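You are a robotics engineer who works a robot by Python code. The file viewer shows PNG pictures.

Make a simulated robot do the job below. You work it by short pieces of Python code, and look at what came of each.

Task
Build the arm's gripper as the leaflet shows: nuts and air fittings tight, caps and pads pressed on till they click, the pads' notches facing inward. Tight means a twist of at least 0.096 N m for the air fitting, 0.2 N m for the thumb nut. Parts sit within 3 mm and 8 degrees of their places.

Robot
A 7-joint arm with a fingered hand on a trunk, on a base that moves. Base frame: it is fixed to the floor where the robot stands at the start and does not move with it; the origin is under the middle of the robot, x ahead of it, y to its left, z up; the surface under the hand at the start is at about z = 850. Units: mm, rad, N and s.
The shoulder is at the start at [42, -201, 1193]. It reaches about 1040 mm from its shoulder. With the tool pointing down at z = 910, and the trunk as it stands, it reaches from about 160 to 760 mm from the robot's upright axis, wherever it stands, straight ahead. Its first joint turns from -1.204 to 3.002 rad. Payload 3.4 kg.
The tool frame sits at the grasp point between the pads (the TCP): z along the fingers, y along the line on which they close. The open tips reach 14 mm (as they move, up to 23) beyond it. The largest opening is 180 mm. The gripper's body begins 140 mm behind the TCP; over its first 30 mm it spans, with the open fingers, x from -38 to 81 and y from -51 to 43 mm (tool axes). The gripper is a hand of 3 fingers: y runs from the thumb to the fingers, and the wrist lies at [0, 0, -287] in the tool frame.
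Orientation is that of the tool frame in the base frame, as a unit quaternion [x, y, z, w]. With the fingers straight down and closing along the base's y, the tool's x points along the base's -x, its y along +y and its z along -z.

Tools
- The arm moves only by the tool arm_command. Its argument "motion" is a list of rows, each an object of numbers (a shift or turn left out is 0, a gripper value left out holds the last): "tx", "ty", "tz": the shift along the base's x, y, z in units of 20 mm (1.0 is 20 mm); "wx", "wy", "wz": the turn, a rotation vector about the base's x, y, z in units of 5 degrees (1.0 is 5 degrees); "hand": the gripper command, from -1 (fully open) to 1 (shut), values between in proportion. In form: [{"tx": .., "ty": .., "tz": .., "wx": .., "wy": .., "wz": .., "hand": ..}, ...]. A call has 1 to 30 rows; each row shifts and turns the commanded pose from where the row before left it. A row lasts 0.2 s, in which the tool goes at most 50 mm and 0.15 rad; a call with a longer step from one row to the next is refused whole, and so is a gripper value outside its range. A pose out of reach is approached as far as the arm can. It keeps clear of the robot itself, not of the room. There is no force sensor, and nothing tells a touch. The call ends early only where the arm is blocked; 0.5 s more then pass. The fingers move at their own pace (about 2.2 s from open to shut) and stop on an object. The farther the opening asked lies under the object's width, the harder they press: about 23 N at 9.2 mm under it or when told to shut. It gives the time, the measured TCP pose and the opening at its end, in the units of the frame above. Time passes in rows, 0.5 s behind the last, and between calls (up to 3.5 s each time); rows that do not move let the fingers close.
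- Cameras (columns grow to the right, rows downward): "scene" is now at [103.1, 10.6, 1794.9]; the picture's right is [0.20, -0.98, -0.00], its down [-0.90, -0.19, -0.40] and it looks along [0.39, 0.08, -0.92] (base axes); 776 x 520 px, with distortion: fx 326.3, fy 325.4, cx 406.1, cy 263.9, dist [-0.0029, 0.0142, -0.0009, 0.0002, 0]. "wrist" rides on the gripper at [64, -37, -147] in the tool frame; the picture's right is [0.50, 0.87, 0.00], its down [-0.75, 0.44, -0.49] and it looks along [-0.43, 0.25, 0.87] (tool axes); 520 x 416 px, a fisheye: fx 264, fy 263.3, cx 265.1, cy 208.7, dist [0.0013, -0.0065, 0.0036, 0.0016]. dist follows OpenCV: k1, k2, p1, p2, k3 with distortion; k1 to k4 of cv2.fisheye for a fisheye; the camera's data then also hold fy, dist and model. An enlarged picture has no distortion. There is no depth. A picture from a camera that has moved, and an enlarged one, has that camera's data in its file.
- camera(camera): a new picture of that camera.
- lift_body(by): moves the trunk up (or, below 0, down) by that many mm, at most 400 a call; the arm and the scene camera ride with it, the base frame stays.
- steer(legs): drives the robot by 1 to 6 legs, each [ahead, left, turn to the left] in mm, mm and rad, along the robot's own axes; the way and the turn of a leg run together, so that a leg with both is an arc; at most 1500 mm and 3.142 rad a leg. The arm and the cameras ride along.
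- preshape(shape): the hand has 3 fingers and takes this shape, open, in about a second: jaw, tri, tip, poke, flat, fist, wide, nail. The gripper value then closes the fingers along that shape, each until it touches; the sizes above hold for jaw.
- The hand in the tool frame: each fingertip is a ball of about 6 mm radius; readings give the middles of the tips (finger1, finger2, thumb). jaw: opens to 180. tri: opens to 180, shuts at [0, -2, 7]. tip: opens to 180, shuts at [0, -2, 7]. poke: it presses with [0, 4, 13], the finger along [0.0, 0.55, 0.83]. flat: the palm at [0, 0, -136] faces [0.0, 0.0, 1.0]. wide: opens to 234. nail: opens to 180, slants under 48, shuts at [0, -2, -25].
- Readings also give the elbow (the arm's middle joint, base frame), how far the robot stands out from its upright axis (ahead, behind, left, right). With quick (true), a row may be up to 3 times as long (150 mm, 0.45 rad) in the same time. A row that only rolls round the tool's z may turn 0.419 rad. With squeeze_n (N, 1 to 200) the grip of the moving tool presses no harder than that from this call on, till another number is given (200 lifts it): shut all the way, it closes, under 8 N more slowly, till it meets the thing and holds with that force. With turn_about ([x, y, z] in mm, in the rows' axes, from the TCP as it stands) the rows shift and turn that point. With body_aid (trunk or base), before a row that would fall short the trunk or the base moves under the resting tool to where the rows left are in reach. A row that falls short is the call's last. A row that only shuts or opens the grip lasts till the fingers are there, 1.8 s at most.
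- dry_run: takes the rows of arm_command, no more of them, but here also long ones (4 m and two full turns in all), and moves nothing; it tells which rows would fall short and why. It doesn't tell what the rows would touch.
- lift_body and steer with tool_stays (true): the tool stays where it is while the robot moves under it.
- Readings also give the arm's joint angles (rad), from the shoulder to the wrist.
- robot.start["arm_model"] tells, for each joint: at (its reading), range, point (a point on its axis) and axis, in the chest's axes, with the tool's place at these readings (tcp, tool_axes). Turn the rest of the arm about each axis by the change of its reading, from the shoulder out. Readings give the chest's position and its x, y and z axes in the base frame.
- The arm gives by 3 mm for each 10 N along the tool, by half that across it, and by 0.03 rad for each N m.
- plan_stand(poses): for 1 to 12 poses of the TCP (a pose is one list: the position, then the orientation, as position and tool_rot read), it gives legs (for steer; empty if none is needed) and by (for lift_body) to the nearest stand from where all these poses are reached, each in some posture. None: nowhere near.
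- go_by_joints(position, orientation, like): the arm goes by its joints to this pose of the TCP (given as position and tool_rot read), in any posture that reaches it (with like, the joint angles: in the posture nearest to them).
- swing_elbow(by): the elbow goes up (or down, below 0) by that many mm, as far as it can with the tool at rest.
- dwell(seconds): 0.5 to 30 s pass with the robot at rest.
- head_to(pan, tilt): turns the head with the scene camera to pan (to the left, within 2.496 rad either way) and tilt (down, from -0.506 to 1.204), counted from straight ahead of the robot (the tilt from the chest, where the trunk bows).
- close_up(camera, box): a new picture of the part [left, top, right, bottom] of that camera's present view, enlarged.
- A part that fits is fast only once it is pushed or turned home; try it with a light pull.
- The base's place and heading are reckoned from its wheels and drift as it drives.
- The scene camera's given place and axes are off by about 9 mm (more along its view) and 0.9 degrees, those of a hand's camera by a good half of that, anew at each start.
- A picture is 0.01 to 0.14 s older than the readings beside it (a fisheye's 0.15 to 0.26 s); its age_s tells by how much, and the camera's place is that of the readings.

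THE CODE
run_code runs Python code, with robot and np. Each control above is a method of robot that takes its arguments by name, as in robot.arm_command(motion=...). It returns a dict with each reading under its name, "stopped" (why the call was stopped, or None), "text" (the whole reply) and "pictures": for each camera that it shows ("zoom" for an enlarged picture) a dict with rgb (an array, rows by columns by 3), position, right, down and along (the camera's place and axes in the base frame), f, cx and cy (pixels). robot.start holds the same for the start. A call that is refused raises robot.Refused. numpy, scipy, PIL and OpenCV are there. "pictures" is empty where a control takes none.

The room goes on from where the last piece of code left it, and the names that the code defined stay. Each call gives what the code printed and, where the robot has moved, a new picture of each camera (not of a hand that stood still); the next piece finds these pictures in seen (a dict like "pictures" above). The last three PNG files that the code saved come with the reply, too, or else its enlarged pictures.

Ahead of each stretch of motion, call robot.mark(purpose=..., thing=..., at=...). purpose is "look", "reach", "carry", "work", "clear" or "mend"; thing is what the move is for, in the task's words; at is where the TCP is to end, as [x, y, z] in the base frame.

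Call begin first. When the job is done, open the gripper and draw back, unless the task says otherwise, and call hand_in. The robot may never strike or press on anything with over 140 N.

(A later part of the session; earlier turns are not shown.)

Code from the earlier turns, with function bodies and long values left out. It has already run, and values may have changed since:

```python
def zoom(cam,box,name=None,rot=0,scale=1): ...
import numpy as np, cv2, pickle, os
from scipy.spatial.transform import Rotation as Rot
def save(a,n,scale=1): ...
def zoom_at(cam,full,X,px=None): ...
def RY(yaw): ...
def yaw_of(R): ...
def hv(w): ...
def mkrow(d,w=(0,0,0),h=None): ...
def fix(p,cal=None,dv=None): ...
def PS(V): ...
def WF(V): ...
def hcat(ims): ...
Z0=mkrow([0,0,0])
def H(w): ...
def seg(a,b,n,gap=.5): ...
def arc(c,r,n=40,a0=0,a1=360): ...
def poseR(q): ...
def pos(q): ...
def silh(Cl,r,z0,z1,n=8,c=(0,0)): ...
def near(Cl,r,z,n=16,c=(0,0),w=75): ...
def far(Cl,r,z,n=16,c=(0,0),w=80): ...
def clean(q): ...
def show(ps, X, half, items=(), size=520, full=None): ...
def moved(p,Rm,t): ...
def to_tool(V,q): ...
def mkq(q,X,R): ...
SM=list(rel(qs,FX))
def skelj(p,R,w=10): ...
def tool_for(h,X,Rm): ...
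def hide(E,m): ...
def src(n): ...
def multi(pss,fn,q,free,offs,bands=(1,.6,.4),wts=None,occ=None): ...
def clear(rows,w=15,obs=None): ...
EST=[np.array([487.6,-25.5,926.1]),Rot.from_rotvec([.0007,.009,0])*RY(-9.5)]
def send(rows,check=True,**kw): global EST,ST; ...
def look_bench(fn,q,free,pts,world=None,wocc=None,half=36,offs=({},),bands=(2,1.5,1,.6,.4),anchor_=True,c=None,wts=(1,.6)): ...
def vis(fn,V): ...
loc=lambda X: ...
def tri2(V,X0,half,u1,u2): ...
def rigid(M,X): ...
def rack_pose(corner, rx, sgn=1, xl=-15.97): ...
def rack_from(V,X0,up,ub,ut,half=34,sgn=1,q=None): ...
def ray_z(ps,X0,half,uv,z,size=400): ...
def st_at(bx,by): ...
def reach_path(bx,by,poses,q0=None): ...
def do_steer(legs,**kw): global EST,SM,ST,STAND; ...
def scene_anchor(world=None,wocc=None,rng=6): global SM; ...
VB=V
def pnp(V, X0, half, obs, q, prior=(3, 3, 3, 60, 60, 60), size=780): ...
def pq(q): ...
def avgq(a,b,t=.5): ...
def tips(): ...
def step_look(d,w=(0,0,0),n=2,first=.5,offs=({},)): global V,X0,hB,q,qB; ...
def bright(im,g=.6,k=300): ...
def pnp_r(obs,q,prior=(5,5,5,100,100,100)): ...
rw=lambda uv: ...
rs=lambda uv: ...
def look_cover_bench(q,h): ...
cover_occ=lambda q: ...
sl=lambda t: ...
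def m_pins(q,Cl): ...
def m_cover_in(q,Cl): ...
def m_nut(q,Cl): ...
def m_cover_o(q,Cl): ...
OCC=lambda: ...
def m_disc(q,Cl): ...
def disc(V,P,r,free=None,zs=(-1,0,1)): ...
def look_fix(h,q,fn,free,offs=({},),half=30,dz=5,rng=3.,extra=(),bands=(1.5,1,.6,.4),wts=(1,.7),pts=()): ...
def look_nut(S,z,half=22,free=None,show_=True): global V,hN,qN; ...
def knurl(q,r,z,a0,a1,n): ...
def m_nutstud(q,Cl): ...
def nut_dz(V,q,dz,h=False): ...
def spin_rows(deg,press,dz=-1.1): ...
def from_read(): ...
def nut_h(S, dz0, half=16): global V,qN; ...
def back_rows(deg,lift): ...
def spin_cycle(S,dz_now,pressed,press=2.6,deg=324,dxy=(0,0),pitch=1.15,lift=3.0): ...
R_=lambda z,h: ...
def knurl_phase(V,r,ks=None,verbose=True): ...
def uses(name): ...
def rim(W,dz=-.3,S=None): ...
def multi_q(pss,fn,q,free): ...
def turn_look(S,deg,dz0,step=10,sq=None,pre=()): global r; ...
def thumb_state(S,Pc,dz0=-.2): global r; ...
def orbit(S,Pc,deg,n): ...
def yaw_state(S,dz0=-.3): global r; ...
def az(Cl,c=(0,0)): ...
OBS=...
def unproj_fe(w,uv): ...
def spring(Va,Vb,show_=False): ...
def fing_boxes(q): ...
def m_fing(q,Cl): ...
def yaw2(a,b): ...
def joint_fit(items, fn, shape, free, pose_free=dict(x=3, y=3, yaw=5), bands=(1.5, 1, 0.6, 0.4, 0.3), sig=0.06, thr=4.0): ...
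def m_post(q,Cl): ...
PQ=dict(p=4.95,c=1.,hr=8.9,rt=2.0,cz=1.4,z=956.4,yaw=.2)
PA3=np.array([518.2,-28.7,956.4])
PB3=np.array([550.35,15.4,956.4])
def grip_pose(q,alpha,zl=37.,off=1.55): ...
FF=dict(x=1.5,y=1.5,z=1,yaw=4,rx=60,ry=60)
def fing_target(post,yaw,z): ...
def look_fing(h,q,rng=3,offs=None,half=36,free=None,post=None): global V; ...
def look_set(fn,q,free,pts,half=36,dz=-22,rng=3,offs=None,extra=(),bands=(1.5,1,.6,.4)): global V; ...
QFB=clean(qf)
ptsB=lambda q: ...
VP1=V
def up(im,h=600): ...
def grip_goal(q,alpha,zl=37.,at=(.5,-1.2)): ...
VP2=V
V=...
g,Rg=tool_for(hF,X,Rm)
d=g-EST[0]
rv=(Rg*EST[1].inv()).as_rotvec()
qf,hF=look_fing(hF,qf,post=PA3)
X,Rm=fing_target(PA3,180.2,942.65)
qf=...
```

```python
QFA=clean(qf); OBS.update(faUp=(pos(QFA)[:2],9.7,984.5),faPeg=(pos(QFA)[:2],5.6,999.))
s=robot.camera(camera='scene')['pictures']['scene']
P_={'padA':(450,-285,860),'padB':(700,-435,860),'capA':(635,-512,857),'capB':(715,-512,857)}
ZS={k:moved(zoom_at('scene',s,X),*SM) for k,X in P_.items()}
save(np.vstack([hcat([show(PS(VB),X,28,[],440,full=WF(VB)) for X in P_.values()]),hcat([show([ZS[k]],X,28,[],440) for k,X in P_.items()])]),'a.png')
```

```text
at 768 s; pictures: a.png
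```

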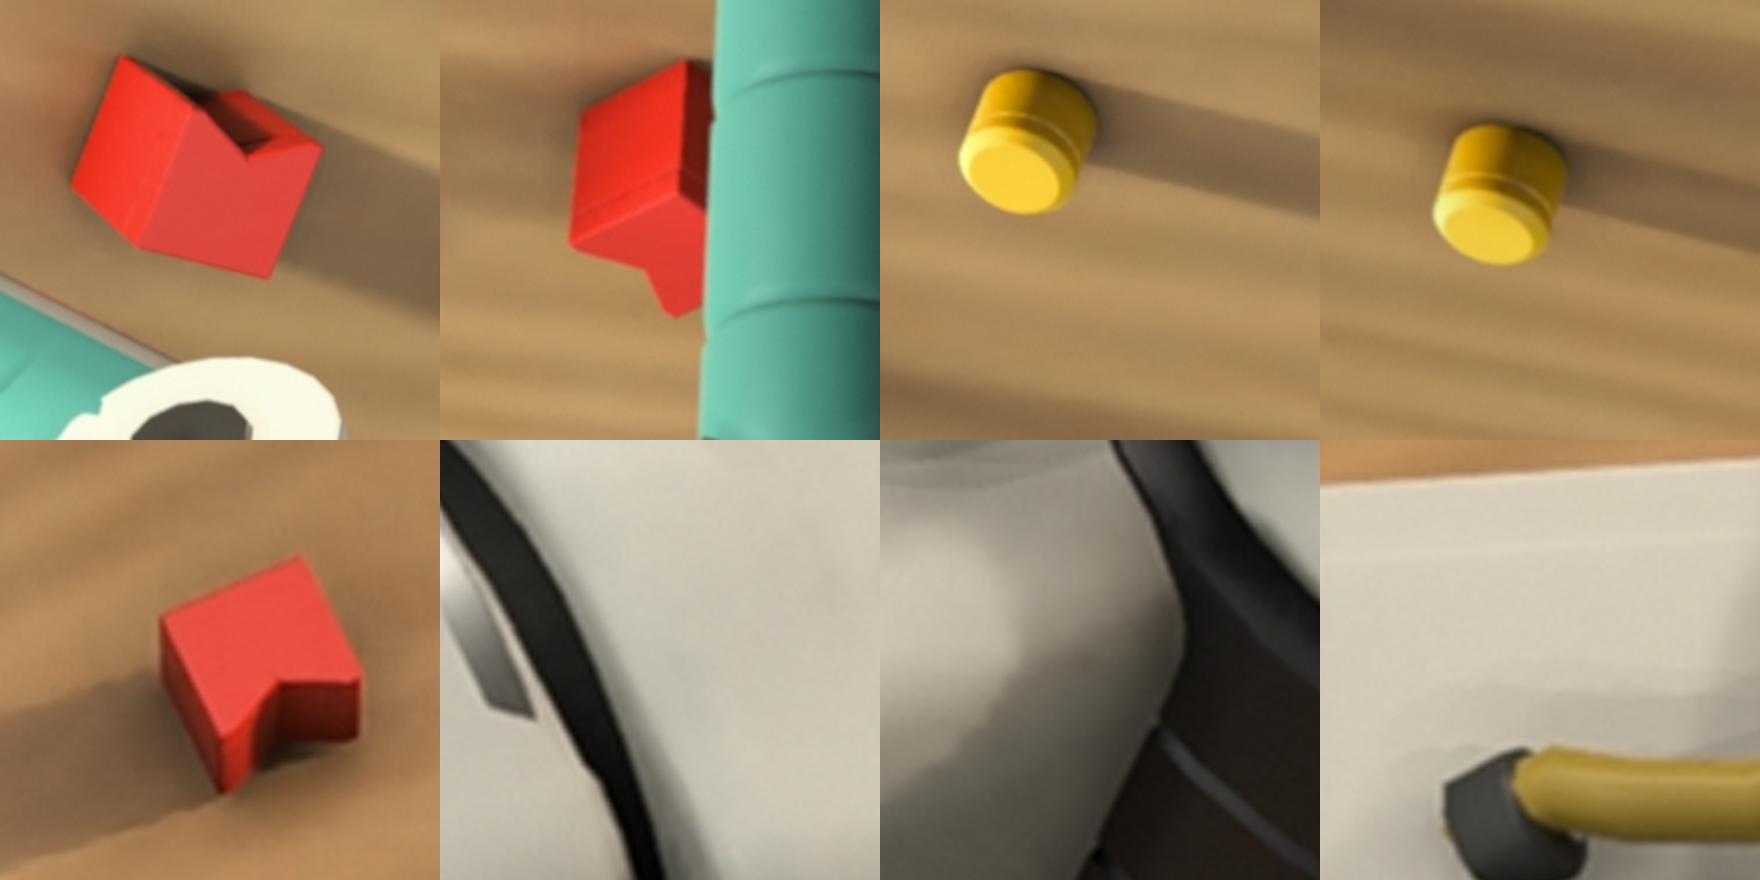

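```python
def m_cap(q,Cl):
    r,h=q['r'],q['h']
    return np.vstack([arc((0,0,h),q['rt'],24),far(Cl,r,h-q['cz'],14,w=80),near(Cl,r,h-q['cz'],10,w=60),near(Cl,r,0,14,w=70),silh(Cl,r,1,h-q['cz']-3.5,5)])
def pad_outline(q): return np.array([[-q['xb'],-q['wy']],[q['xf'],-q['wy']],[q['xf'],-q['wn']],[q['xn'],0],[q['xf'],q['wn']],[q['xf'],q['wy']],[-q['xb'],q['wy']]],float)
def m_pad(q,Cl):
    P=pad_outline(q); h=q['h']; k=len(P); out=[]; vis=[]
    for i in range(k):
        a,b=P[i],P[(i+1)%k]; nr=np.array([b[1]-a[1],a[0]-b[0]]); nr/=np.linalg.norm(nr); d=Cl-np.r_[a,h/2]; vis.append(nr@d[:2]/np.linalg.norm(d)>.08)
    for i in range(k):
        a,b=P[i],P[(i+1)%k]
        if i not in (1,4):
            n=12 if i in (0,5,6) else 7
            out.append(seg(np.r_[a,h],np.r_[b,h],n,.9)); out.append(hide(seg(np.r_[a,0],np.r_[b,0],n,.9),np.full(n,not vis[i] or (i in (2,3) and not(vis[2] and vis[3])))))
        if i in (0,1,5,6): out.append(hide(seg(np.r_[a,0],np.r_[a,h],8,1.),np.full(8,not(vis[i] or vis[i-1]))))
    return np.vstack(out)
CP=dict(r=7.6,h=12.,rt=6.,cz=1.5); PD=dict(xb=7.5,xf=11.,wy=10.,wn=9.,xn=6.3,h=19.)
cA=ray_z(PS(VB),P_['capA'],28,(1015-880,177),862.7,440); cB=ray_z(PS(VB),P_['capB'],28,(1491-1320,236),862.7,440); print(cA,cB)
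qcA={**CP,'x':cA[0],'y':cA[1],'z':850.7}; qcB={**CP,'x':cB[0],'y':cB[1],'z':850.7}
qcA,qcB=joint_fit([(PS(VB),qcA),(PS(VB),qcB)],m_cap,CP,dict(r=.7,h=2,rt=.7,cz=.7),pose_free=dict(x=3,y=3))
print(pq(qcA),pq(qcB))
c1,c2,nn=[ray_z([ZS['padA']],P_['padA'],28,uv,869.7,440) for uv in ((160,618-440),(302,556-440),(278,681-440))]; mid=(c1+c2)/2; yw=yaw2(nn,mid); o=mid+(nn-mid)/np.linalg.norm(nn-mid)*7.5; print(np.linalg.norm(c1-c2),np.linalg.norm(nn-mid),o,yw)
qp0={**PD,'x':o[0],'y':o[1],'z':850.7,'yaw':yw}
offs=[dict(x=a,y=b) for a in (-4,-2,0,2,4) for b in (-4,-2,0,2,4)]
its=[([ZS['padA']],qp0)]+[(PS(Vi),clean(multi([PS(Vi)],m_pad,qp0,dict(x=3,y=3,yaw=4),offs,bands=(1.5,1,.6)))) for Vi in (VB,VP1,VP2)]
qs_=joint_fit(its,m_pad,PD,dict(xf=1,wy=1,wn=1,xn=1,h=2))
for q_ in qs_: print(pq(q_))
save(np.vstack([hcat([show(ps,pos(q_)+[0,0,9],22,[(m_pad,q_)],440) for (ps,_),q_ in zip(its,qs_)]),hcat([show(PS(VB),pos(q_)+[0,0,6],14,[(m_cap,q_)],440) for q_ in (qcA,qcB,qcA,qcB)])]),'a.png')
```

```text
[ 623.01 -520.39  862.7 ] [ 711.95 -516.74  862.7 ]
r=7.45(0.04) h=12.88(0.14) rt=5.85(0.06) cz=1.61(0.09) ['58/68', '48/67']
{'x': 622.7, 'y': -520.34, 'z': 850.7, 'yaw': 0.0, 'rx': 0.0, 'ry': 0.0} {'x': 710.87, 'y': -516.9, 'z': 850.7, 'yaw': 0.0, 'rx': 0.0, 'ry': 0.0}
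19.863037961512834 14.09714682086714 [ 447.12 -288.59  869.7 ] 175.54490628730636
x=445.53(0.06) y=-290.91(0.09) yaw=173.71(0.32) | inl ['43/132 0.09']
x=444.86(0.06) y=-284.46(0.06) yaw=176.04(0.31) | inl ['49/132 0.08']
x=444.88(0.06) y=-283.10(0.05) yaw=175.98(0.29) | inl ['59/132 0.08']
xf=11.00(0.09) wy=9.78(0.03) wn=8.59(0.24) xn=6.76(0.10) h=20.99(0.09) ['63/95', '62/75', '83/85', '91/93']
{'x': 446.62, 'y': -288.18, 'z': 850.7, 'yaw': 175.69, 'rx': 0.0, 'ry': 0.0}
{'x': 444.91, 'y': -291.74, 'z': 850.7, 'yaw': 175.7, 'rx': 0.0, 'ry': 0.0}
{'x': 446.17, 'y': -285.69, 'z': 850.7, 'yaw': 175.49, 'rx': 0.0, 'ry': 0.0}
{'x': 446.42, 'y': -284.51, 'z': 850.7, 'yaw': 175.55, 'rx': 0.0, 'ry': 0.0}
at 768 s; pictures: a.png
```

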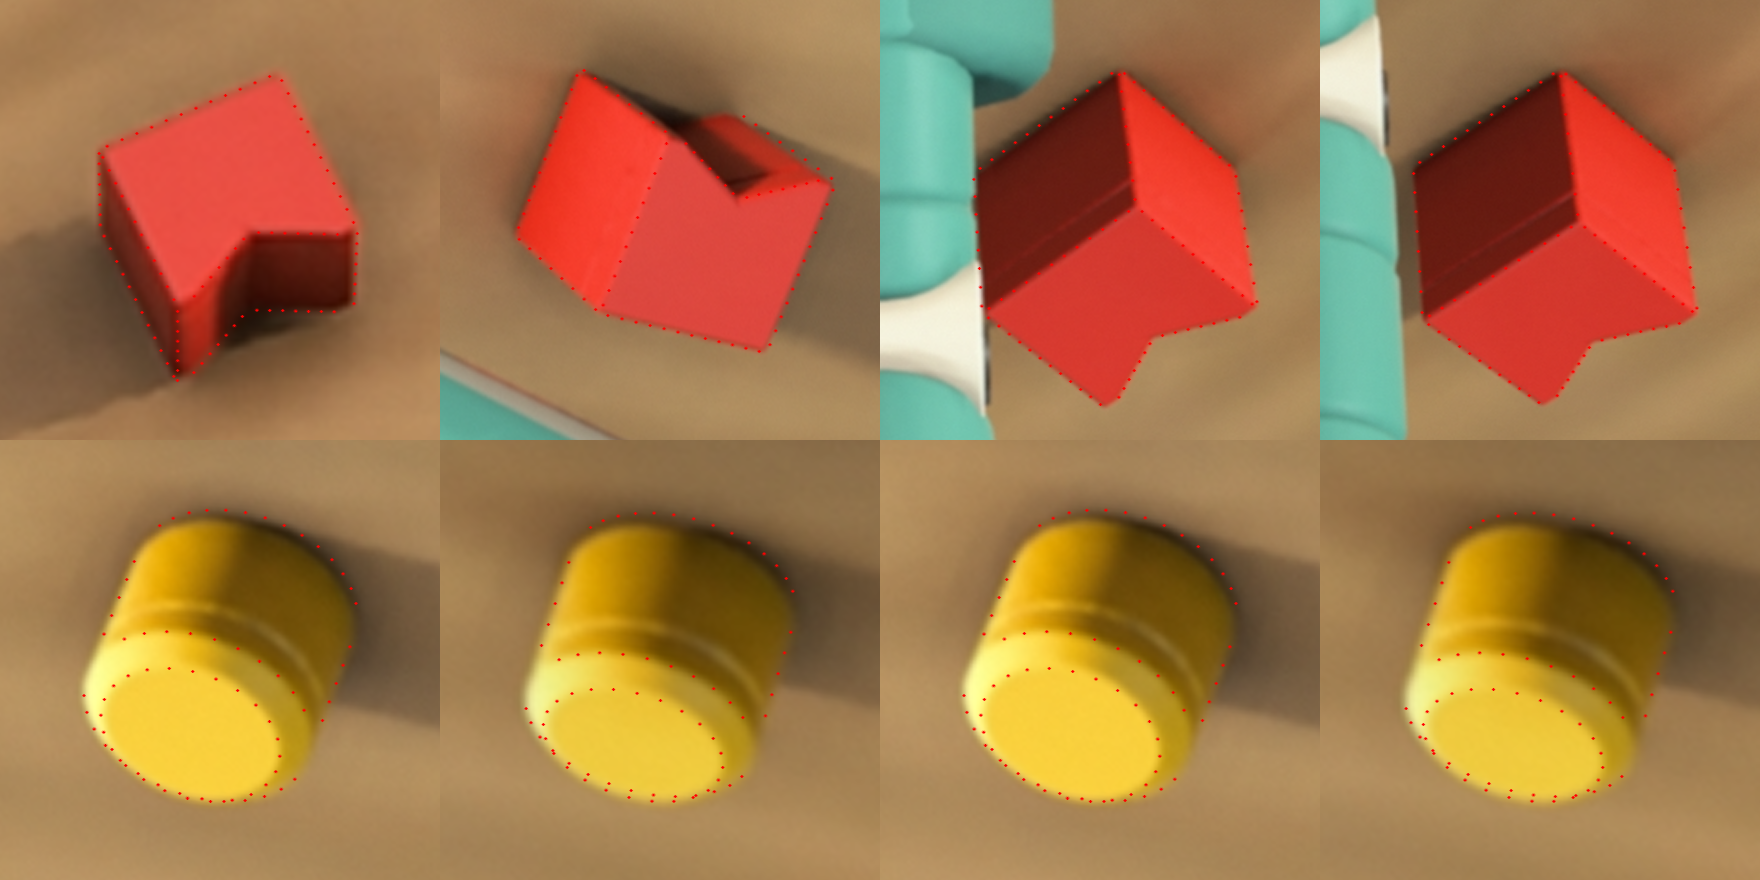

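```python
CP={k:float(qcA[k]) for k in CP}; CP['h']=12.6; CP['r']=7.5; PD={k:float(qs_[0][k]) for k in PD}
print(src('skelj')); 
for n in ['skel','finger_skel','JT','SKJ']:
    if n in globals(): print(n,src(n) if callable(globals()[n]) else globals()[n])
Vh=V; T,R=EST; 
pts=[T+R.apply([np.cos(a)*r,np.sin(a)*r,z]) for a in np.radians([30,-90]) for r,z in ((45,-20),)]
s=robot.camera(camera='scene')['pictures']['scene']
zs=[moved(zoom_at('scene',s,T+[0,0,25]),*SM)]
zw=[fix(zoom('wrist',b),dv=V.get('dv')) for b in ([280,130,366,216],[330,140,416,226],[220,215,306,301],[220,280,306,366])]
save(np.vstack([hcat([up(z['rgb'],440) for z in zw]),hcat([up(zs[0]['rgb'],700),np.zeros((700,900,3),np.uint8)])[:,:1760]]),'a.png')
```

```text
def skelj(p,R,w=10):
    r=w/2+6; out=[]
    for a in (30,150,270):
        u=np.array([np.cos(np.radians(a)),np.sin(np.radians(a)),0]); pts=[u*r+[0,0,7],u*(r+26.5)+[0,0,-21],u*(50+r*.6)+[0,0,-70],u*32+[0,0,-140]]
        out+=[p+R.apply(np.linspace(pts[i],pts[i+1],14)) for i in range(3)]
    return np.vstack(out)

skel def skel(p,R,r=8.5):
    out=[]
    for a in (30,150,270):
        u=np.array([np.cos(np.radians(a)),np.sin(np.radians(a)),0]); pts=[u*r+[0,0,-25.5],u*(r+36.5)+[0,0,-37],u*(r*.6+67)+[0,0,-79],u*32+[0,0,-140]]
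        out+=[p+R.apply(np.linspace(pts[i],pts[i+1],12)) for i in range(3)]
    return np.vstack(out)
at 768 s; pictures: a.png
```

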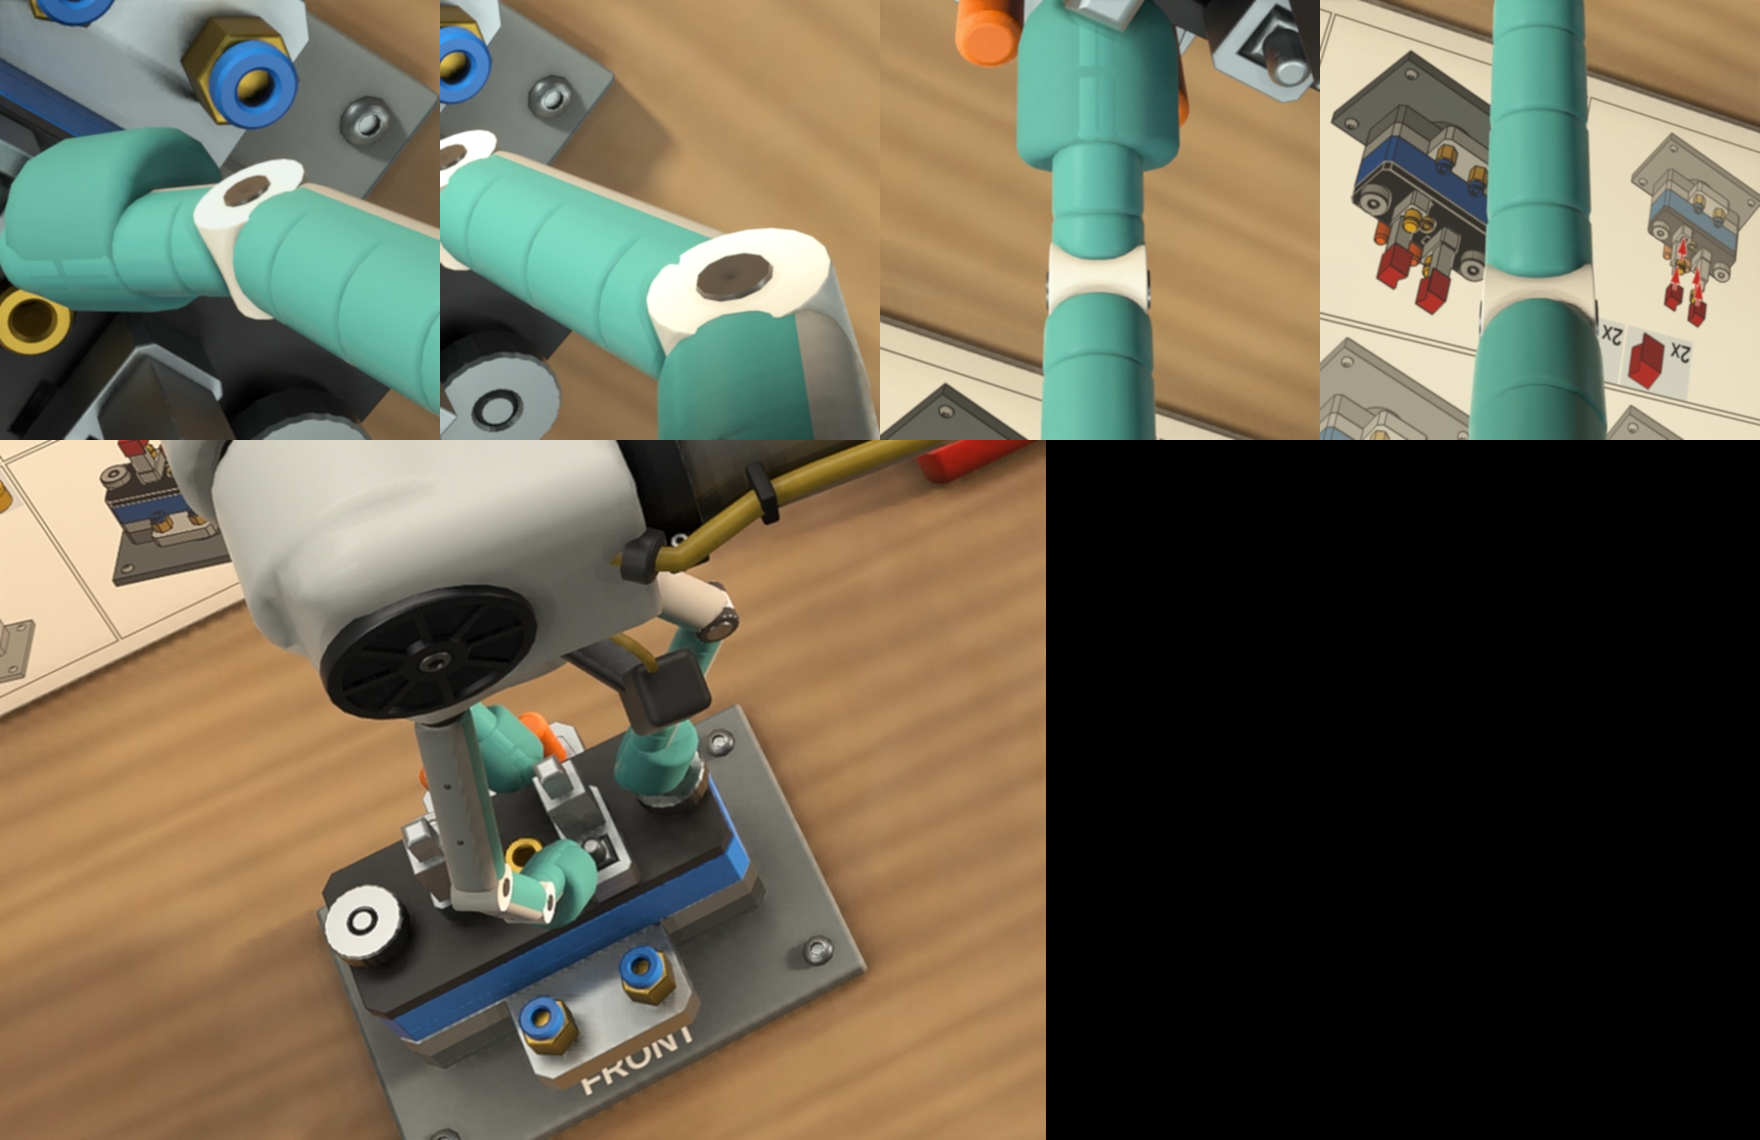

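```python
def box_d(P,q,lo,hi):
    L=(P-pos(q))@poseR(q); d=np.maximum(np.array(lo)-L,L-np.array(hi)); return np.where((d<0).all(1),d.max(1),np.linalg.norm(np.maximum(d,0),axis=1))
def gaps(p,R,r,parts=None,pads=()):
    S=skelj(p,R,2*(r-6)).reshape(3,42,3); out={}
    for nm,q in (parts or (('back',QFB),('front',QFA))):
        D=np.min([box_d(S.reshape(-1,3),q,lo,hi) for lo,hi in fing_boxes(q)],0).reshape(3,42)
        out[nm]=('ball',np.round(D[:,0]-6.3,1).tolist(),'link',np.round(D[:,5:].min(1)-6.8,1).tolist())
    return out
def lean(yaw,lx,ly):
    # the wrist leans toward +x by lx and toward +y by ly degrees
    return Rot.from_rotvec(np.radians([-ly,lx,0]))*RY(yaw)
for yaw,lx,ly in ((90,0,0),(90,0,6),(90,0,10),(90,8,6),(87,0,6),(85,0,5),(87,5,5)):
    R=lean(yaw,lx,ly)
    for zb,r in ((965.5,11.8),(965.5,16),(972,16)):
        c=np.r_[PB3[:2],zb]; print(yaw,lx,ly,zb,r,gaps(c-R.apply([0,0,7]),R,r))
```

```text
90 0 0 965.5 11.8 {'back': ('ball', [-1.0, -1.5, 3.3], 'link', [5.6, 5.4, 16.8]), 'front': ('ball', [20.6, 40.5, 35.4], 'link', [-1.4, 50.1, 42.8])}
90 0 0 965.5 16 {'back': ('ball', [1.1, 1.0, 5.0], 'link', [9.4, 9.0, 19.2]), 'front': ('ball', [17.0, 44.0, 37.5], 'link', [-3.8, 53.8, 45.6])}
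90 0 0 972 16 {'back': ('ball', [1.1, 1.0, 10.8], 'link', [9.4, 8.9, 24.5]), 'front': ('ball', [17.8, 45.4, 39.1], 'link', [-2.8, 53.8, 45.6])}
90 0 6 965.5 11.8 {'back': ('ball', [-1.1, -1.5, 3.3], 'link', [4.4, 6.5, 16.7]), 'front': ('ball', [21.0, 40.2, 35.4], 'link', [3.1, 51.2, 43.7])}
90 0 6 965.5 16 {'back': ('ball', [1.0, 0.9, 5.0], 'link', [8.2, 10.0, 19.1]), 'front': ('ball', [17.6, 43.7, 37.5], 'link', [-0.1, 54.8, 46.4])}
90 0 6 972 16 {'back': ('ball', [1.0, 0.9, 10.8], 'link', [8.2, 10.0, 24.4]), 'front': ('ball', [17.9, 45.0, 39.1], 'link', [1.6, 54.8, 46.4])}
90 0 10 965.5 11.8 {'back': ('ball', [-1.1, -1.6, 3.3], 'link', [3.5, 7.0, 16.6]), 'front': ('ball', [21.3, 40.0, 35.4], 'link', [6.1, 51.7, 44.2])}
90 0 10 965.5 16 {'back': ('ball', [0.9, 0.8, 5.0], 'link', [7.2, 10.5, 19.0]), 'front': ('ball', [18.0, 43.5, 37.5], 'link', [2.6, 55.0, 47.0])}
90 0 10 972 16 {'back': ('ball', [0.9, 0.8, 10.8], 'link', [7.4, 10.5, 24.3]), 'front': ('ball', [18.0, 44.6, 39.1], 'link', [4.8, 55.3, 47.0])}
90 8 6 965.5 11.8 {'back': ('ball', [-1.0, -1.5, 1.7], 'link', [4.3, 6.6, 14.9]), 'front': ('ball', [21.3, 40.4, 35.0], 'link', [3.8, 51.2, 43.9])}
90 8 6 965.5 16 {'back': ('ball', [1.0, 1.0, 3.1], 'link', [8.0, 10.1, 17.3]), 'front': ('ball', [18.0, 43.9, 37.0], 'link', [0.4, 54.9, 46.4])}
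90 8 6 972 16 {'back': ('ball', [1.0, 1.0, 8.7], 'link', [8.3, 10.1, 22.1]), 'front': ('ball', [18.0, 45.3, 38.3], 'link', [3.1, 54.9, 47.1])}
87 0 6 965.5 11.8 {'back': ('ball', [-1.7, -0.9, 3.4], 'link', [3.9, 7.1, 16.8]), 'front': ('ball', [21.2, 40.6, 34.8], 'link', [4.2, 51.7, 42.8])}
87 0 6 965.5 16 {'back': ('ball', [0.4, 1.5, 5.1], 'link', [7.5, 10.7, 19.3]), 'front': ('ball', [18.0, 44.1, 36.8], 'link', [1.5, 55.4, 45.4])}
87 0 6 972 16 {'back': ('ball', [0.5, 1.4, 10.9], 'link', [7.6, 10.7, 24.6]), 'front': ('ball', [18.3, 45.3, 38.5], 'link', [2.8, 55.4, 45.4])}
85 0 5 965.5 11.8 {'back': ('ball', [-2.1, -0.5, 3.4], 'link', [3.7, 7.3, 16.9]), 'front': ('ball', [21.3, 40.8, 34.5], 'link', [4.5, 51.9, 42.0])}
85 0 5 965.5 16 {'back': ('ball', [0.1, 1.9, 5.1], 'link', [7.3, 11.0, 19.3]), 'front': ('ball', [18.2, 44.4, 36.4], 'link', [2.1, 55.7, 44.6])}
85 0 5 972 16 {'back': ('ball', [0.1, 1.8, 10.9], 'link', [7.3, 11.0, 24.6]), 'front': ('ball', [18.5, 45.7, 38.1], 'link', [3.2, 55.7, 44.6])}
87 5 5 965.5 11.8 {'back': ('ball', [-1.6, -0.9, 2.3], 'link', [4.0, 7.0, 15.7]), 'front': ('ball', [21.4, 40.7, 34.6], 'link', [3.9, 51.6, 43.1])}
87 5 5 965.5 16 {'back': ('ball', [0.5, 1.5, 3.9], 'link', [7.6, 10.6, 18.1]), 'front': ('ball', [18.2, 44.3, 36.5], 'link', [0.9, 55.3, 45.5])}
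87 5 5 972 16 {'back': ('ball', [0.5, 1.5, 9.5], 'link', [7.8, 10.6, 23.1]), 'front': ('ball', [18.3, 45.6, 38.0], 'link', [2.9, 55.3, 45.8])}
at 768 s; pictures: none, as the robot has not moved
```

```python
exec(src('plan').split('\n',1)[1].replace('def plan(','def planl(').replace('dyaw=None):','dyaw=None,tend=(0,0,0),twin=(0,1)):').replace("Rot.from_rotvec(tilt*((1-mm[i]/M) if level else 1))","Rot.from_rotvec(tilt+(np.array(tend)-tilt)*np.clip((mm[i]/M-twin[0])/(twin[1]-twin[0]),0,1))"))
def split(R):
    y=yaw_of(R); return y,(R*RY(y).inv()).as_rotvec()
def gor(wps,R,settle=2,tail=(),squeeze=None,**kw):
    y,t=split(R); rows=planl(wps,tend=t,**({'yaw':y} if 'dyaw' not in kw else {}),**kw); return rows+list(tail)+[Z0]*settle
RCB=lean(88.5,0,6)
def cap_goal(q,R,zb=8.7,at=(.5,.5)): return pos(q)+[0,0,zb]-R.apply([at[0],at[1],7])
qc={**CP,'x':625.,'y':-514.,'z':850.7}; g=cap_goal(qc,RCB)
OBS.update(padB=((702,-430),15,872),tray=((665,-265),75,880))
rows=gor([EST[0]+[0,0,52],[585,-300,1010],g+[0,0,62],g+[0,0,22]],RCB,v=48,acc=13,rnd=26,ywin=(.1,.9),twin=(.1,.9),width=25,hat=.2,vend=5); print(len(rows),clear(rows,30))
robot.mark(purpose='reach',thing='yellow cap',at=[float(a) for a in g])
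send(rows); from_read()
V,qc=look_bench(m_cap,qc,dict(x=4,y=4,z=1.5),[pos(qc)+[0,0,7]],anchor_=False,wts=(1,.01),half=24,c=pos(qc)+[0,0,7],offs=[dict(x=a,y=b) for a in (-6,-3,0,3,6) for b in (-6,-3,0,3,6)])
```

```text
20 {'studL': 52, 'nutR': 11, 'pinA': 4, 'pinB': 23, 'sensL': 39, 'sensR': 32, 'fitA': 44, 'fitB': 51, 'cov1': 25, 'cov2': 26, 'cov3': 36, 'bench': 42, 'fbUp': 22, 'fbPeg': 26, 'padA': 149, 'faUp': 2, 'faPeg': 6, 'padB': 73, 'tray': 92}
t 773.1 pos [623.8, -520.5, 888.1] yaw 88.7 lean(mrad) 3 -109 w 23.9 q [1.569, 1.079, -1.52, 1.66, 1.436, -1.618, -2.541] stopped None
   read-est [-1.71 -7.72 -0.21] rot [-4.28 -2.63  3.66]
tool [ 624.9 -512.7  888.7] yaw 88.62 tilt [-108.44   -1.59] vs est [0. 0. 0.]
x=624.94(0.15) y=-516.22(0.20) z=850.83(0.75) | inl ['67/72 0.09', '7/72 0.12']
in tool [-0.6   0.04 38.03]
at 773 s; pictures: scene, wrist, a.png
```

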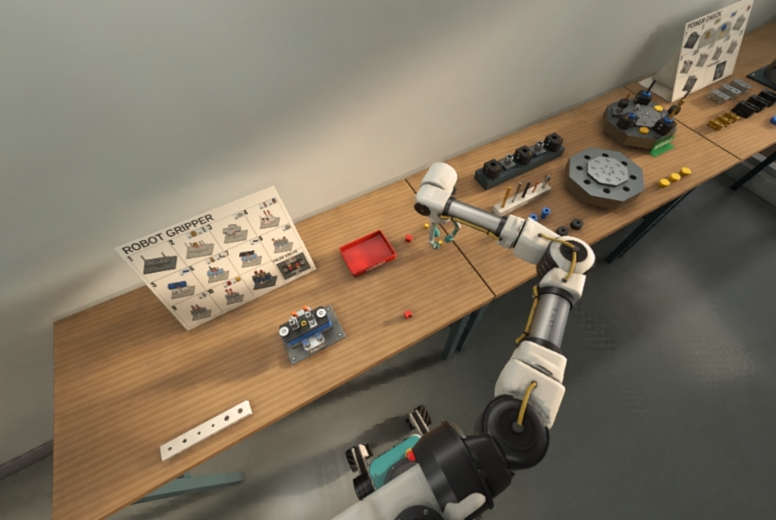

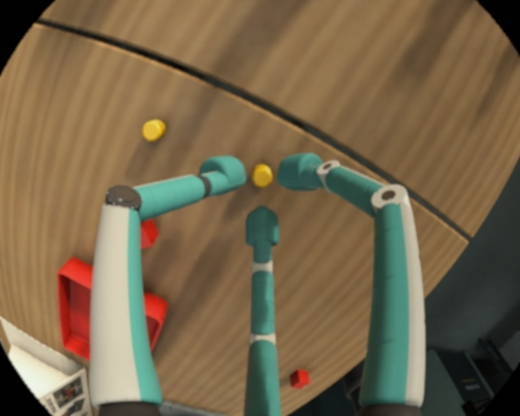

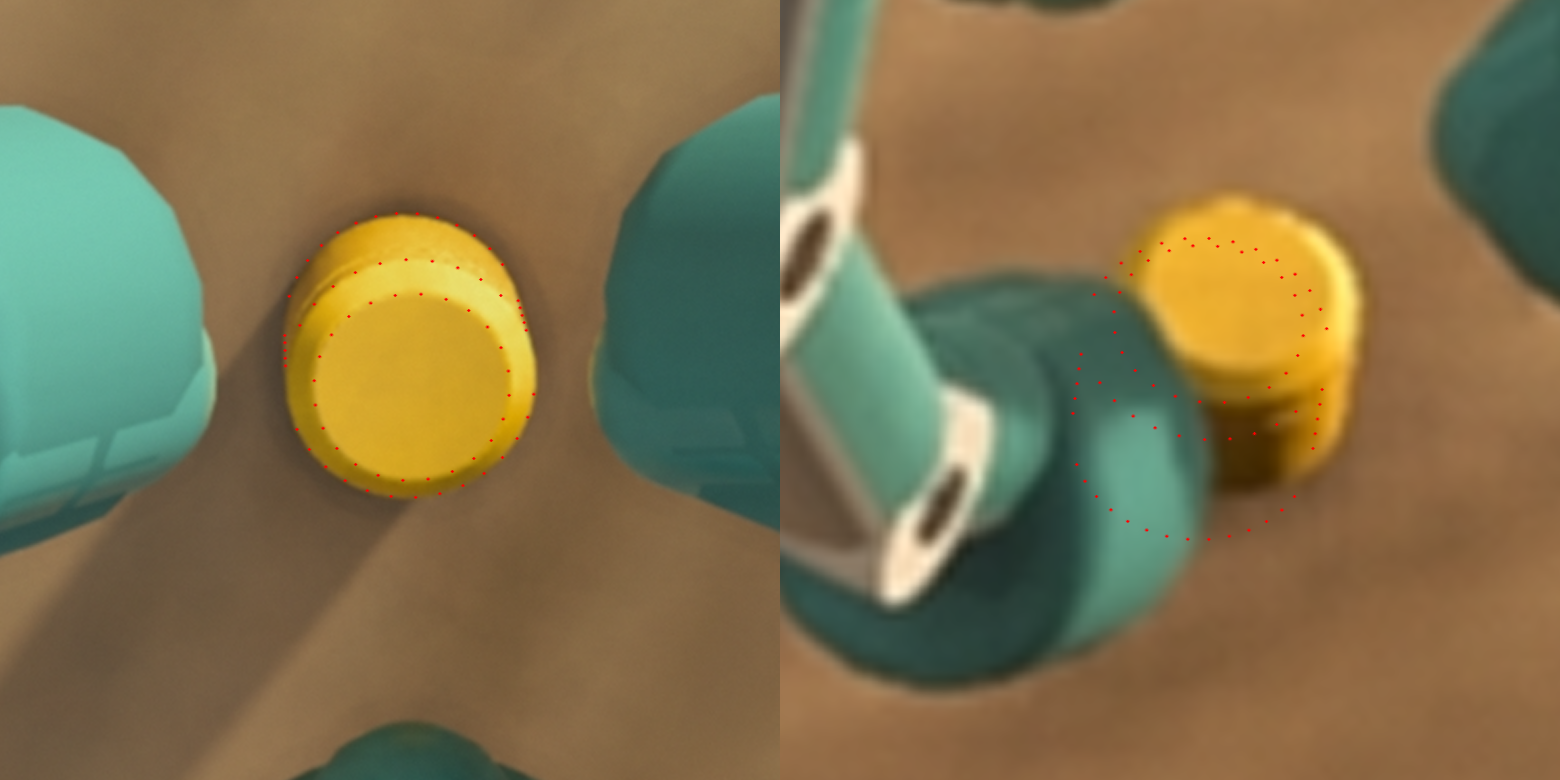

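```python
VC1=V; VC1['wz'].append(zoom('wrist',[110,87,196,173])); VC1['wz'].append(zoom('wrist',[110,192,196,278]))
s=robot.camera(camera='scene')['pictures']['scene']; ZS['padB']=moved(zoom_at('scene',s,(702,-432,860)),*SM); ZS['fix']=[moved(zoom_at('scene',s,(534,-6,960)),*SM)]
g=cap_goal(qc,RCB,zb=9.0)
send(gor([g],RCB,v=10,acc=5,vend=2))
V,qc=look_bench(m_cap,qc,dict(x=2,y=2,z=1.5),[pos(qc)+[0,0,7]],anchor_=False,wts=(1,.01),half=24,c=pos(qc)+[0,0,7],offs=[dict(x=a,y=b) for a in (-1.5,0,1.5) for b in (-1.5,0,1.5)],bands=(1,.6,.4))
print(cap_goal(qc,RCB)-EST[0])
```

```text
t 774.8 pos [624.2, -521.3, 866.4] yaw 88.9 lean(mrad) 0 -106 w 24.5 q [1.545, 1.075, -1.552, 1.648, 1.422, -1.566, -2.545] stopped None
   read-est [-1.25 -6.3  -0.34] rot [-1.42  0.31  6.33]
tool [ 625.45 -515.    866.74] yaw 88.64 tilt [-106.56   -2.41] vs est [0. 0. 0.]
x=624.91(0.15) y=-516.65(0.21) z=850.34(0.67) | inl ['66/72 0.11', '7/72 0.09']
in tool [-0.1   0.59 16.48]
[-0.03 -0.43 -0.79]
at 775 s; pictures: scene, wrist, a.png
```

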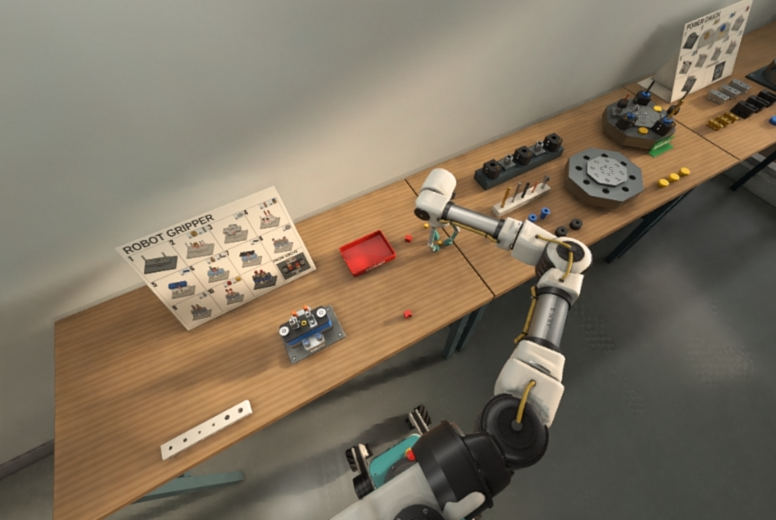

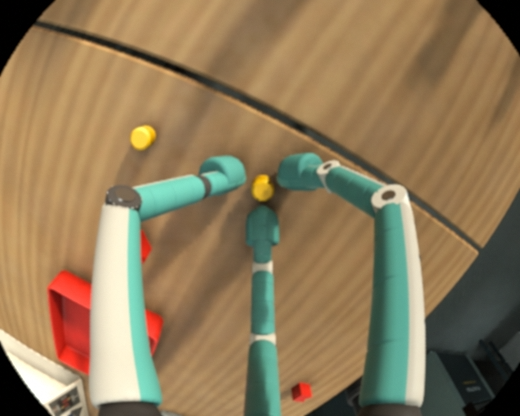

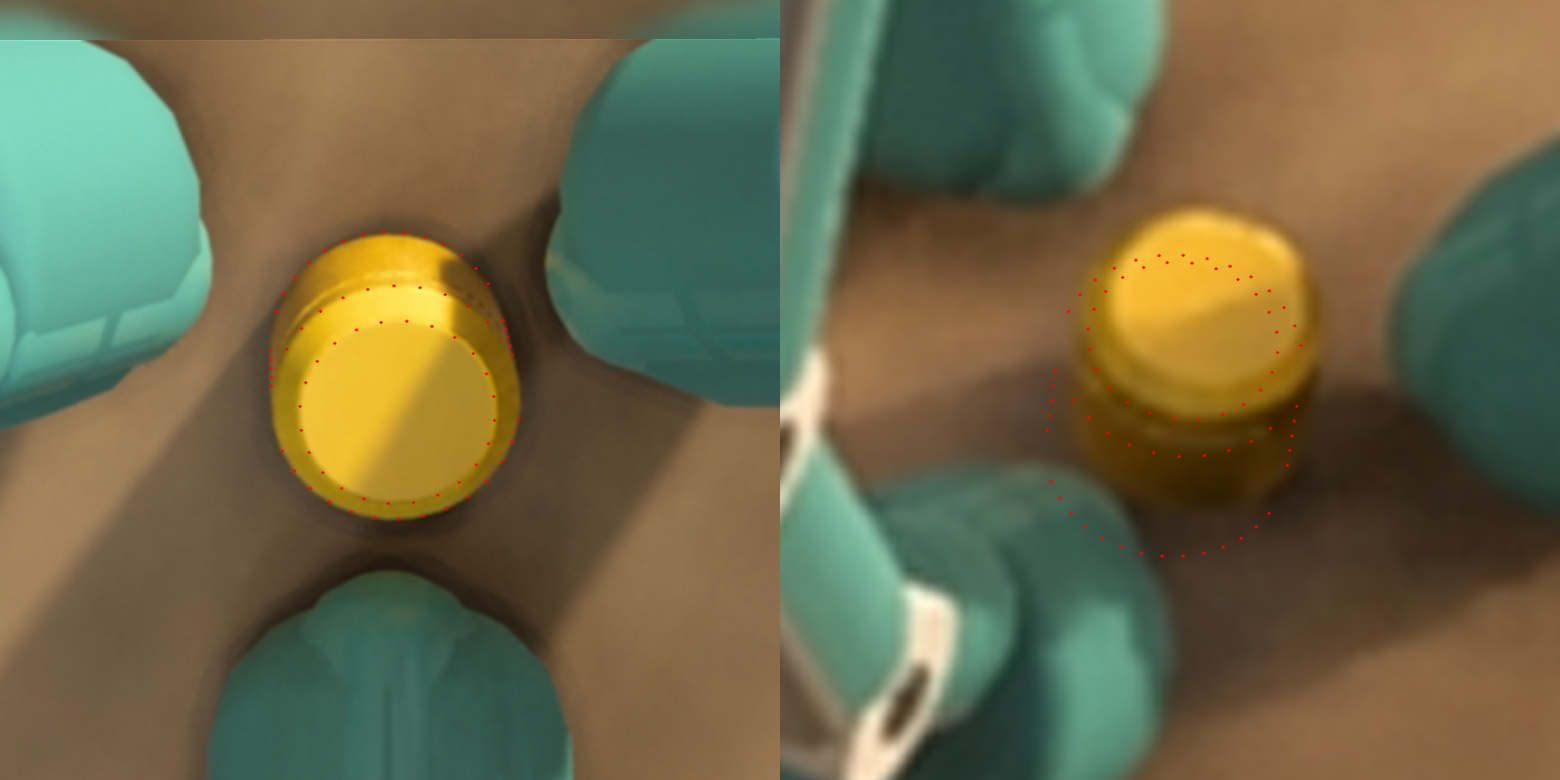

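```python
send([mkrow([0,-.4,-.8],h=hv(18)),Z0,H(0),Z0,Z0],squeeze_n=8); tips()
robot.mark(purpose='carry',thing='yellow cap',at=[float(PB3[0]),float(PB3[1]),973.])
send([mkrow([0,0,3]),mkrow([0,0,7]),mkrow([0,0,6]),Z0,Z0]); tips()
CF=dict(x=1.5,y=1.5,z=1.5,rx=80,ry=80)
V,qc2=look_bench(m_cap,{**qc,'z':qc['z']+16},CF,[pos(qc)+[0,0,23]],anchor_=False,wts=(1,.01),half=24,c=pos(qc)+[0,0,23],offs=[dict(x=a,y=b) for a in (-1,0,1) for b in (-1,0,1)],bands=(1,.6,.4)); hC=to_tool(V,qc2)
```

```text
t 776.6 pos [625.2, -522.7, 865.4] yaw 88.7 lean(mrad) 2 -107 w 17.1 q [1.543, 1.075, -1.552, 1.646, 1.421, -1.564, -2.546] stopped None
   read-est [-0.25 -7.3  -0.54] rot [-1.01  0.92  1.1 ]
w 17.1 r [10.29 10.66 12.9 ] az [ 25.32 150.79 -91.33] z [6.7 6.2 6.2] [5.585, -0.349]
t 777.8 pos [625.3, -522.2, 881.7] yaw 88.7 lean(mrad) 2 -107 w 17.1 q [1.564, 1.077, -1.536, 1.649, 1.433, -1.595, -2.548] stopped None
   read-est [-0.15 -6.8  -0.24] rot [-1.01  0.92  1.1 ]
w 17.1 r [10.29 10.66 12.9 ] az [ 25.32 150.79 -91.33] z [6.7 6.2 6.2] [5.585, -0.349]
tool [ 625.45 -515.4   881.94] yaw 88.71 tilt [-106.67   -0.95] vs est [ 0.  0. -0.]
x=626.60(0.26) y=-515.31(0.23) z=866.89(0.84) rx=-26.28(14.26) ry=-40.81(17.52) | inl ['33/72 0.06', '4/72 0.11']
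in tool [-1.72 -1.09 14.96]
at 778 s; pictures: scene, wrist, a.png
```

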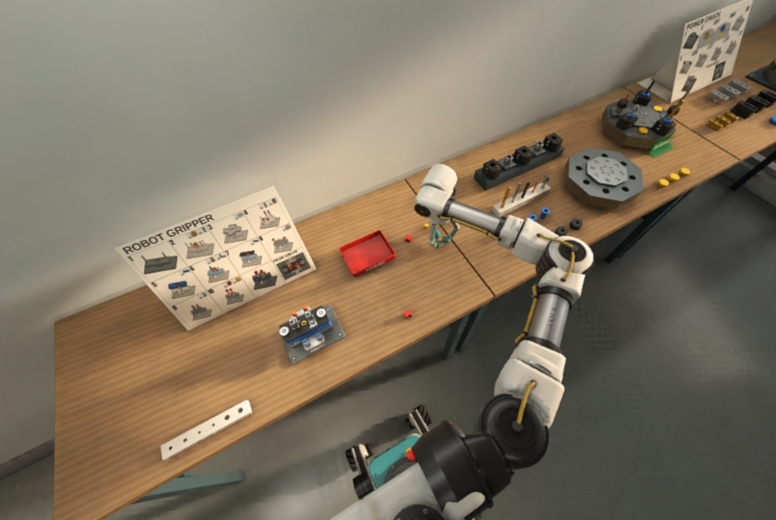

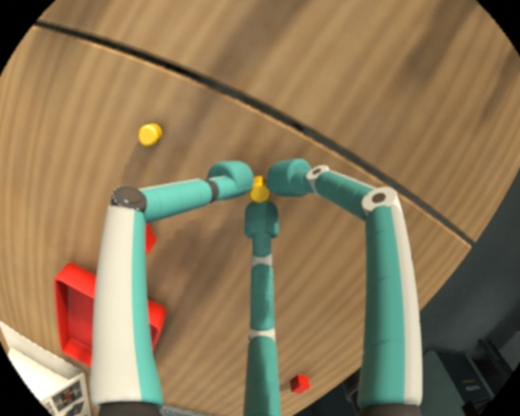

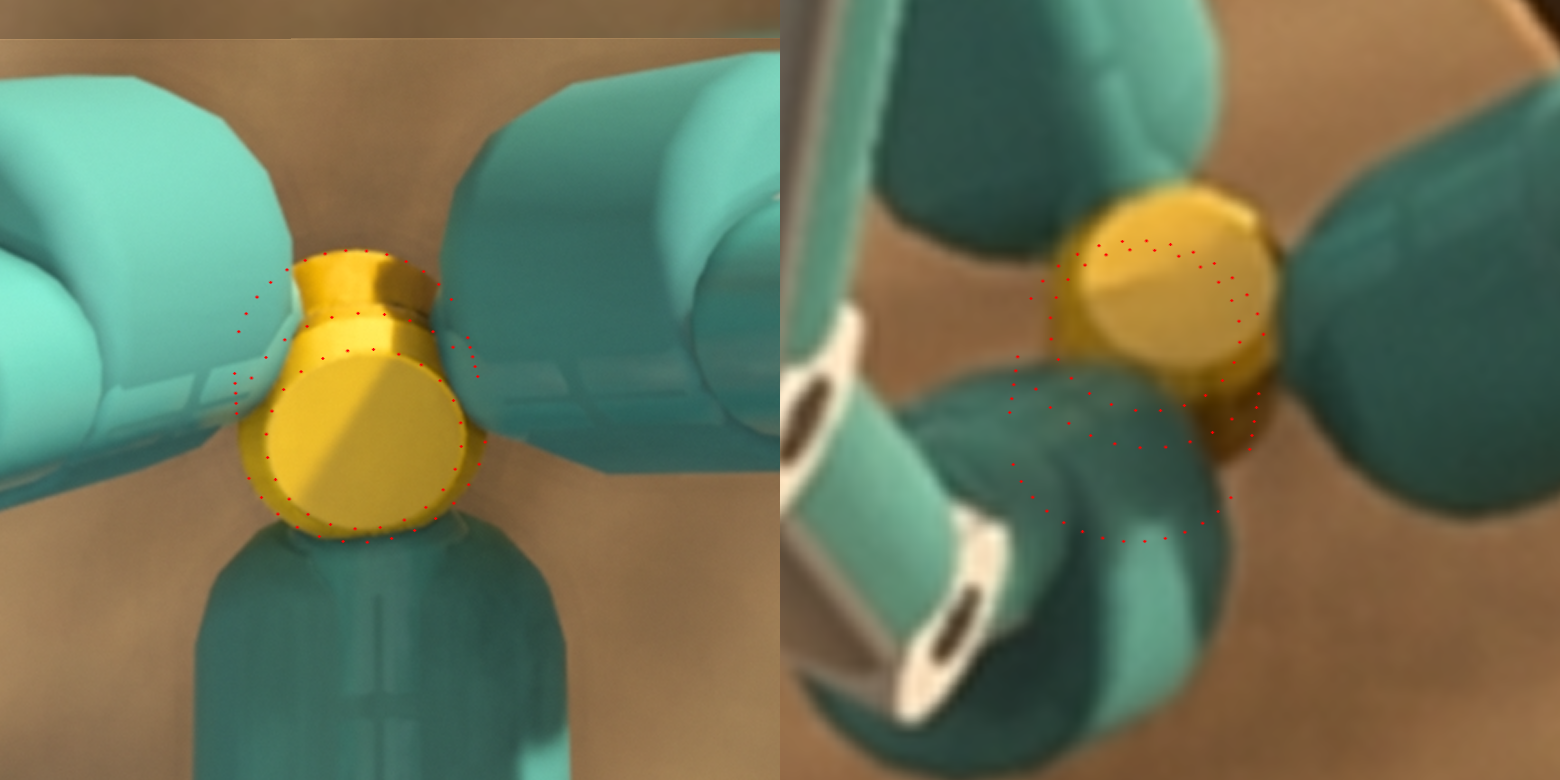

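```python
tgt=np.r_[PB3[:2]+[4.5,0],988.]; g=tgt-RCB.apply(hC[0])
rows=gor([EST[0]+[0,0,50],[585,-200,1025],g+[14,-10,20],g],RCB,v=46,acc=11,rnd=45,vend=4,settle=3); print(len(rows),clear(rows,12))
send(rows); from_read(); tips()
def look_cap(h,q,post,rng=3,free=None,half=24,fing=None):
    global V
    V,q,h=look_fix(h,q,m_cap,free or CF,offs=[dict(x=a,y=b) for a in (-1,0,1) for b in (-1,0,1)],half=half,dz=-5,rng=rng,bands=(1,.6,.4),pts=[post],extra=[(m_post,{**PQ,'x':post[0],'y':post[1]})]+([(m_fing,fing)] if fing else []))
    top=pos(q)+poseR(q)[:,2]*CP['h']
    print('cap bottom - post',np.round(pos(q)-post,2),'top - post',np.round(top-post,2)); return q,h
qc,hC=look_cap(hC,qc2,PB3,rng=6,half=30,fing=QFB)
```

```text
21 {'studL': 32, 'nutR': 55, 'pinA': 41, 'pinB': 22, 'sensL': 45, 'sensR': 53, 'fitA': 82, 'fitB': 77, 'cov1': 51, 'cov2': 44, 'cov3': 44, 'bench': 48, 'fbUp': 5, 'fbPeg': 3, 'padA': 158, 'faUp': 21, 'faPeg': 15, 'padB': 77, 'tray': 88}
t 782.7 pos [552.4, 8.8, 1002.0] yaw 88.2 lean(mrad) -2 -99 w 16.6 q [1.819, 0.185, -1.511, 1.712, 1.749, -1.737, -1.576] stopped None
   read-est [-1.31 -6.48 -1.05] rot [ 5.67  1.03 -5.03]
w 16.6 r [10.29 10.66 12.9 ] az [ 25.32 150.79 -91.33] z [6.7 6.2 6.2] [5.236, -1.396]
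prealign [ 0.4 -1.7  1.4] 2.81
prealign [-0.15 -0.15  0.  ] 2.43
 inl ['141/177 0.07', '157/258 0.09'] x [-0.15  0.09 -0.39  0.02 -0.25 -1.2 ] sd [0.18 0.23 0.19 0.74 0.78 0.58] scene [-0.01 -0.02 -0.01 -0.06 -0.03  0.  ]
tool [ 553.71   14.88 1003.6 ] yaw 88.11 tilt [-98.56   1.17] vs est [ 0.21 -1.72  1.  ]
x=556.06(0.27) y=14.81(0.18) z=988.14(0.32) rx=-113.83(14.89) ry=-103.31(22.87) | inl ['36/72 0.08', '8/72 0.13']
in tool [-1.52 -2.32 15.39]
cap bottom - post [ 5.71 -0.59 31.74] top - post [ 4.41  0.84 44.19]
at 783 s; pictures: scene, wrist, a.png
```

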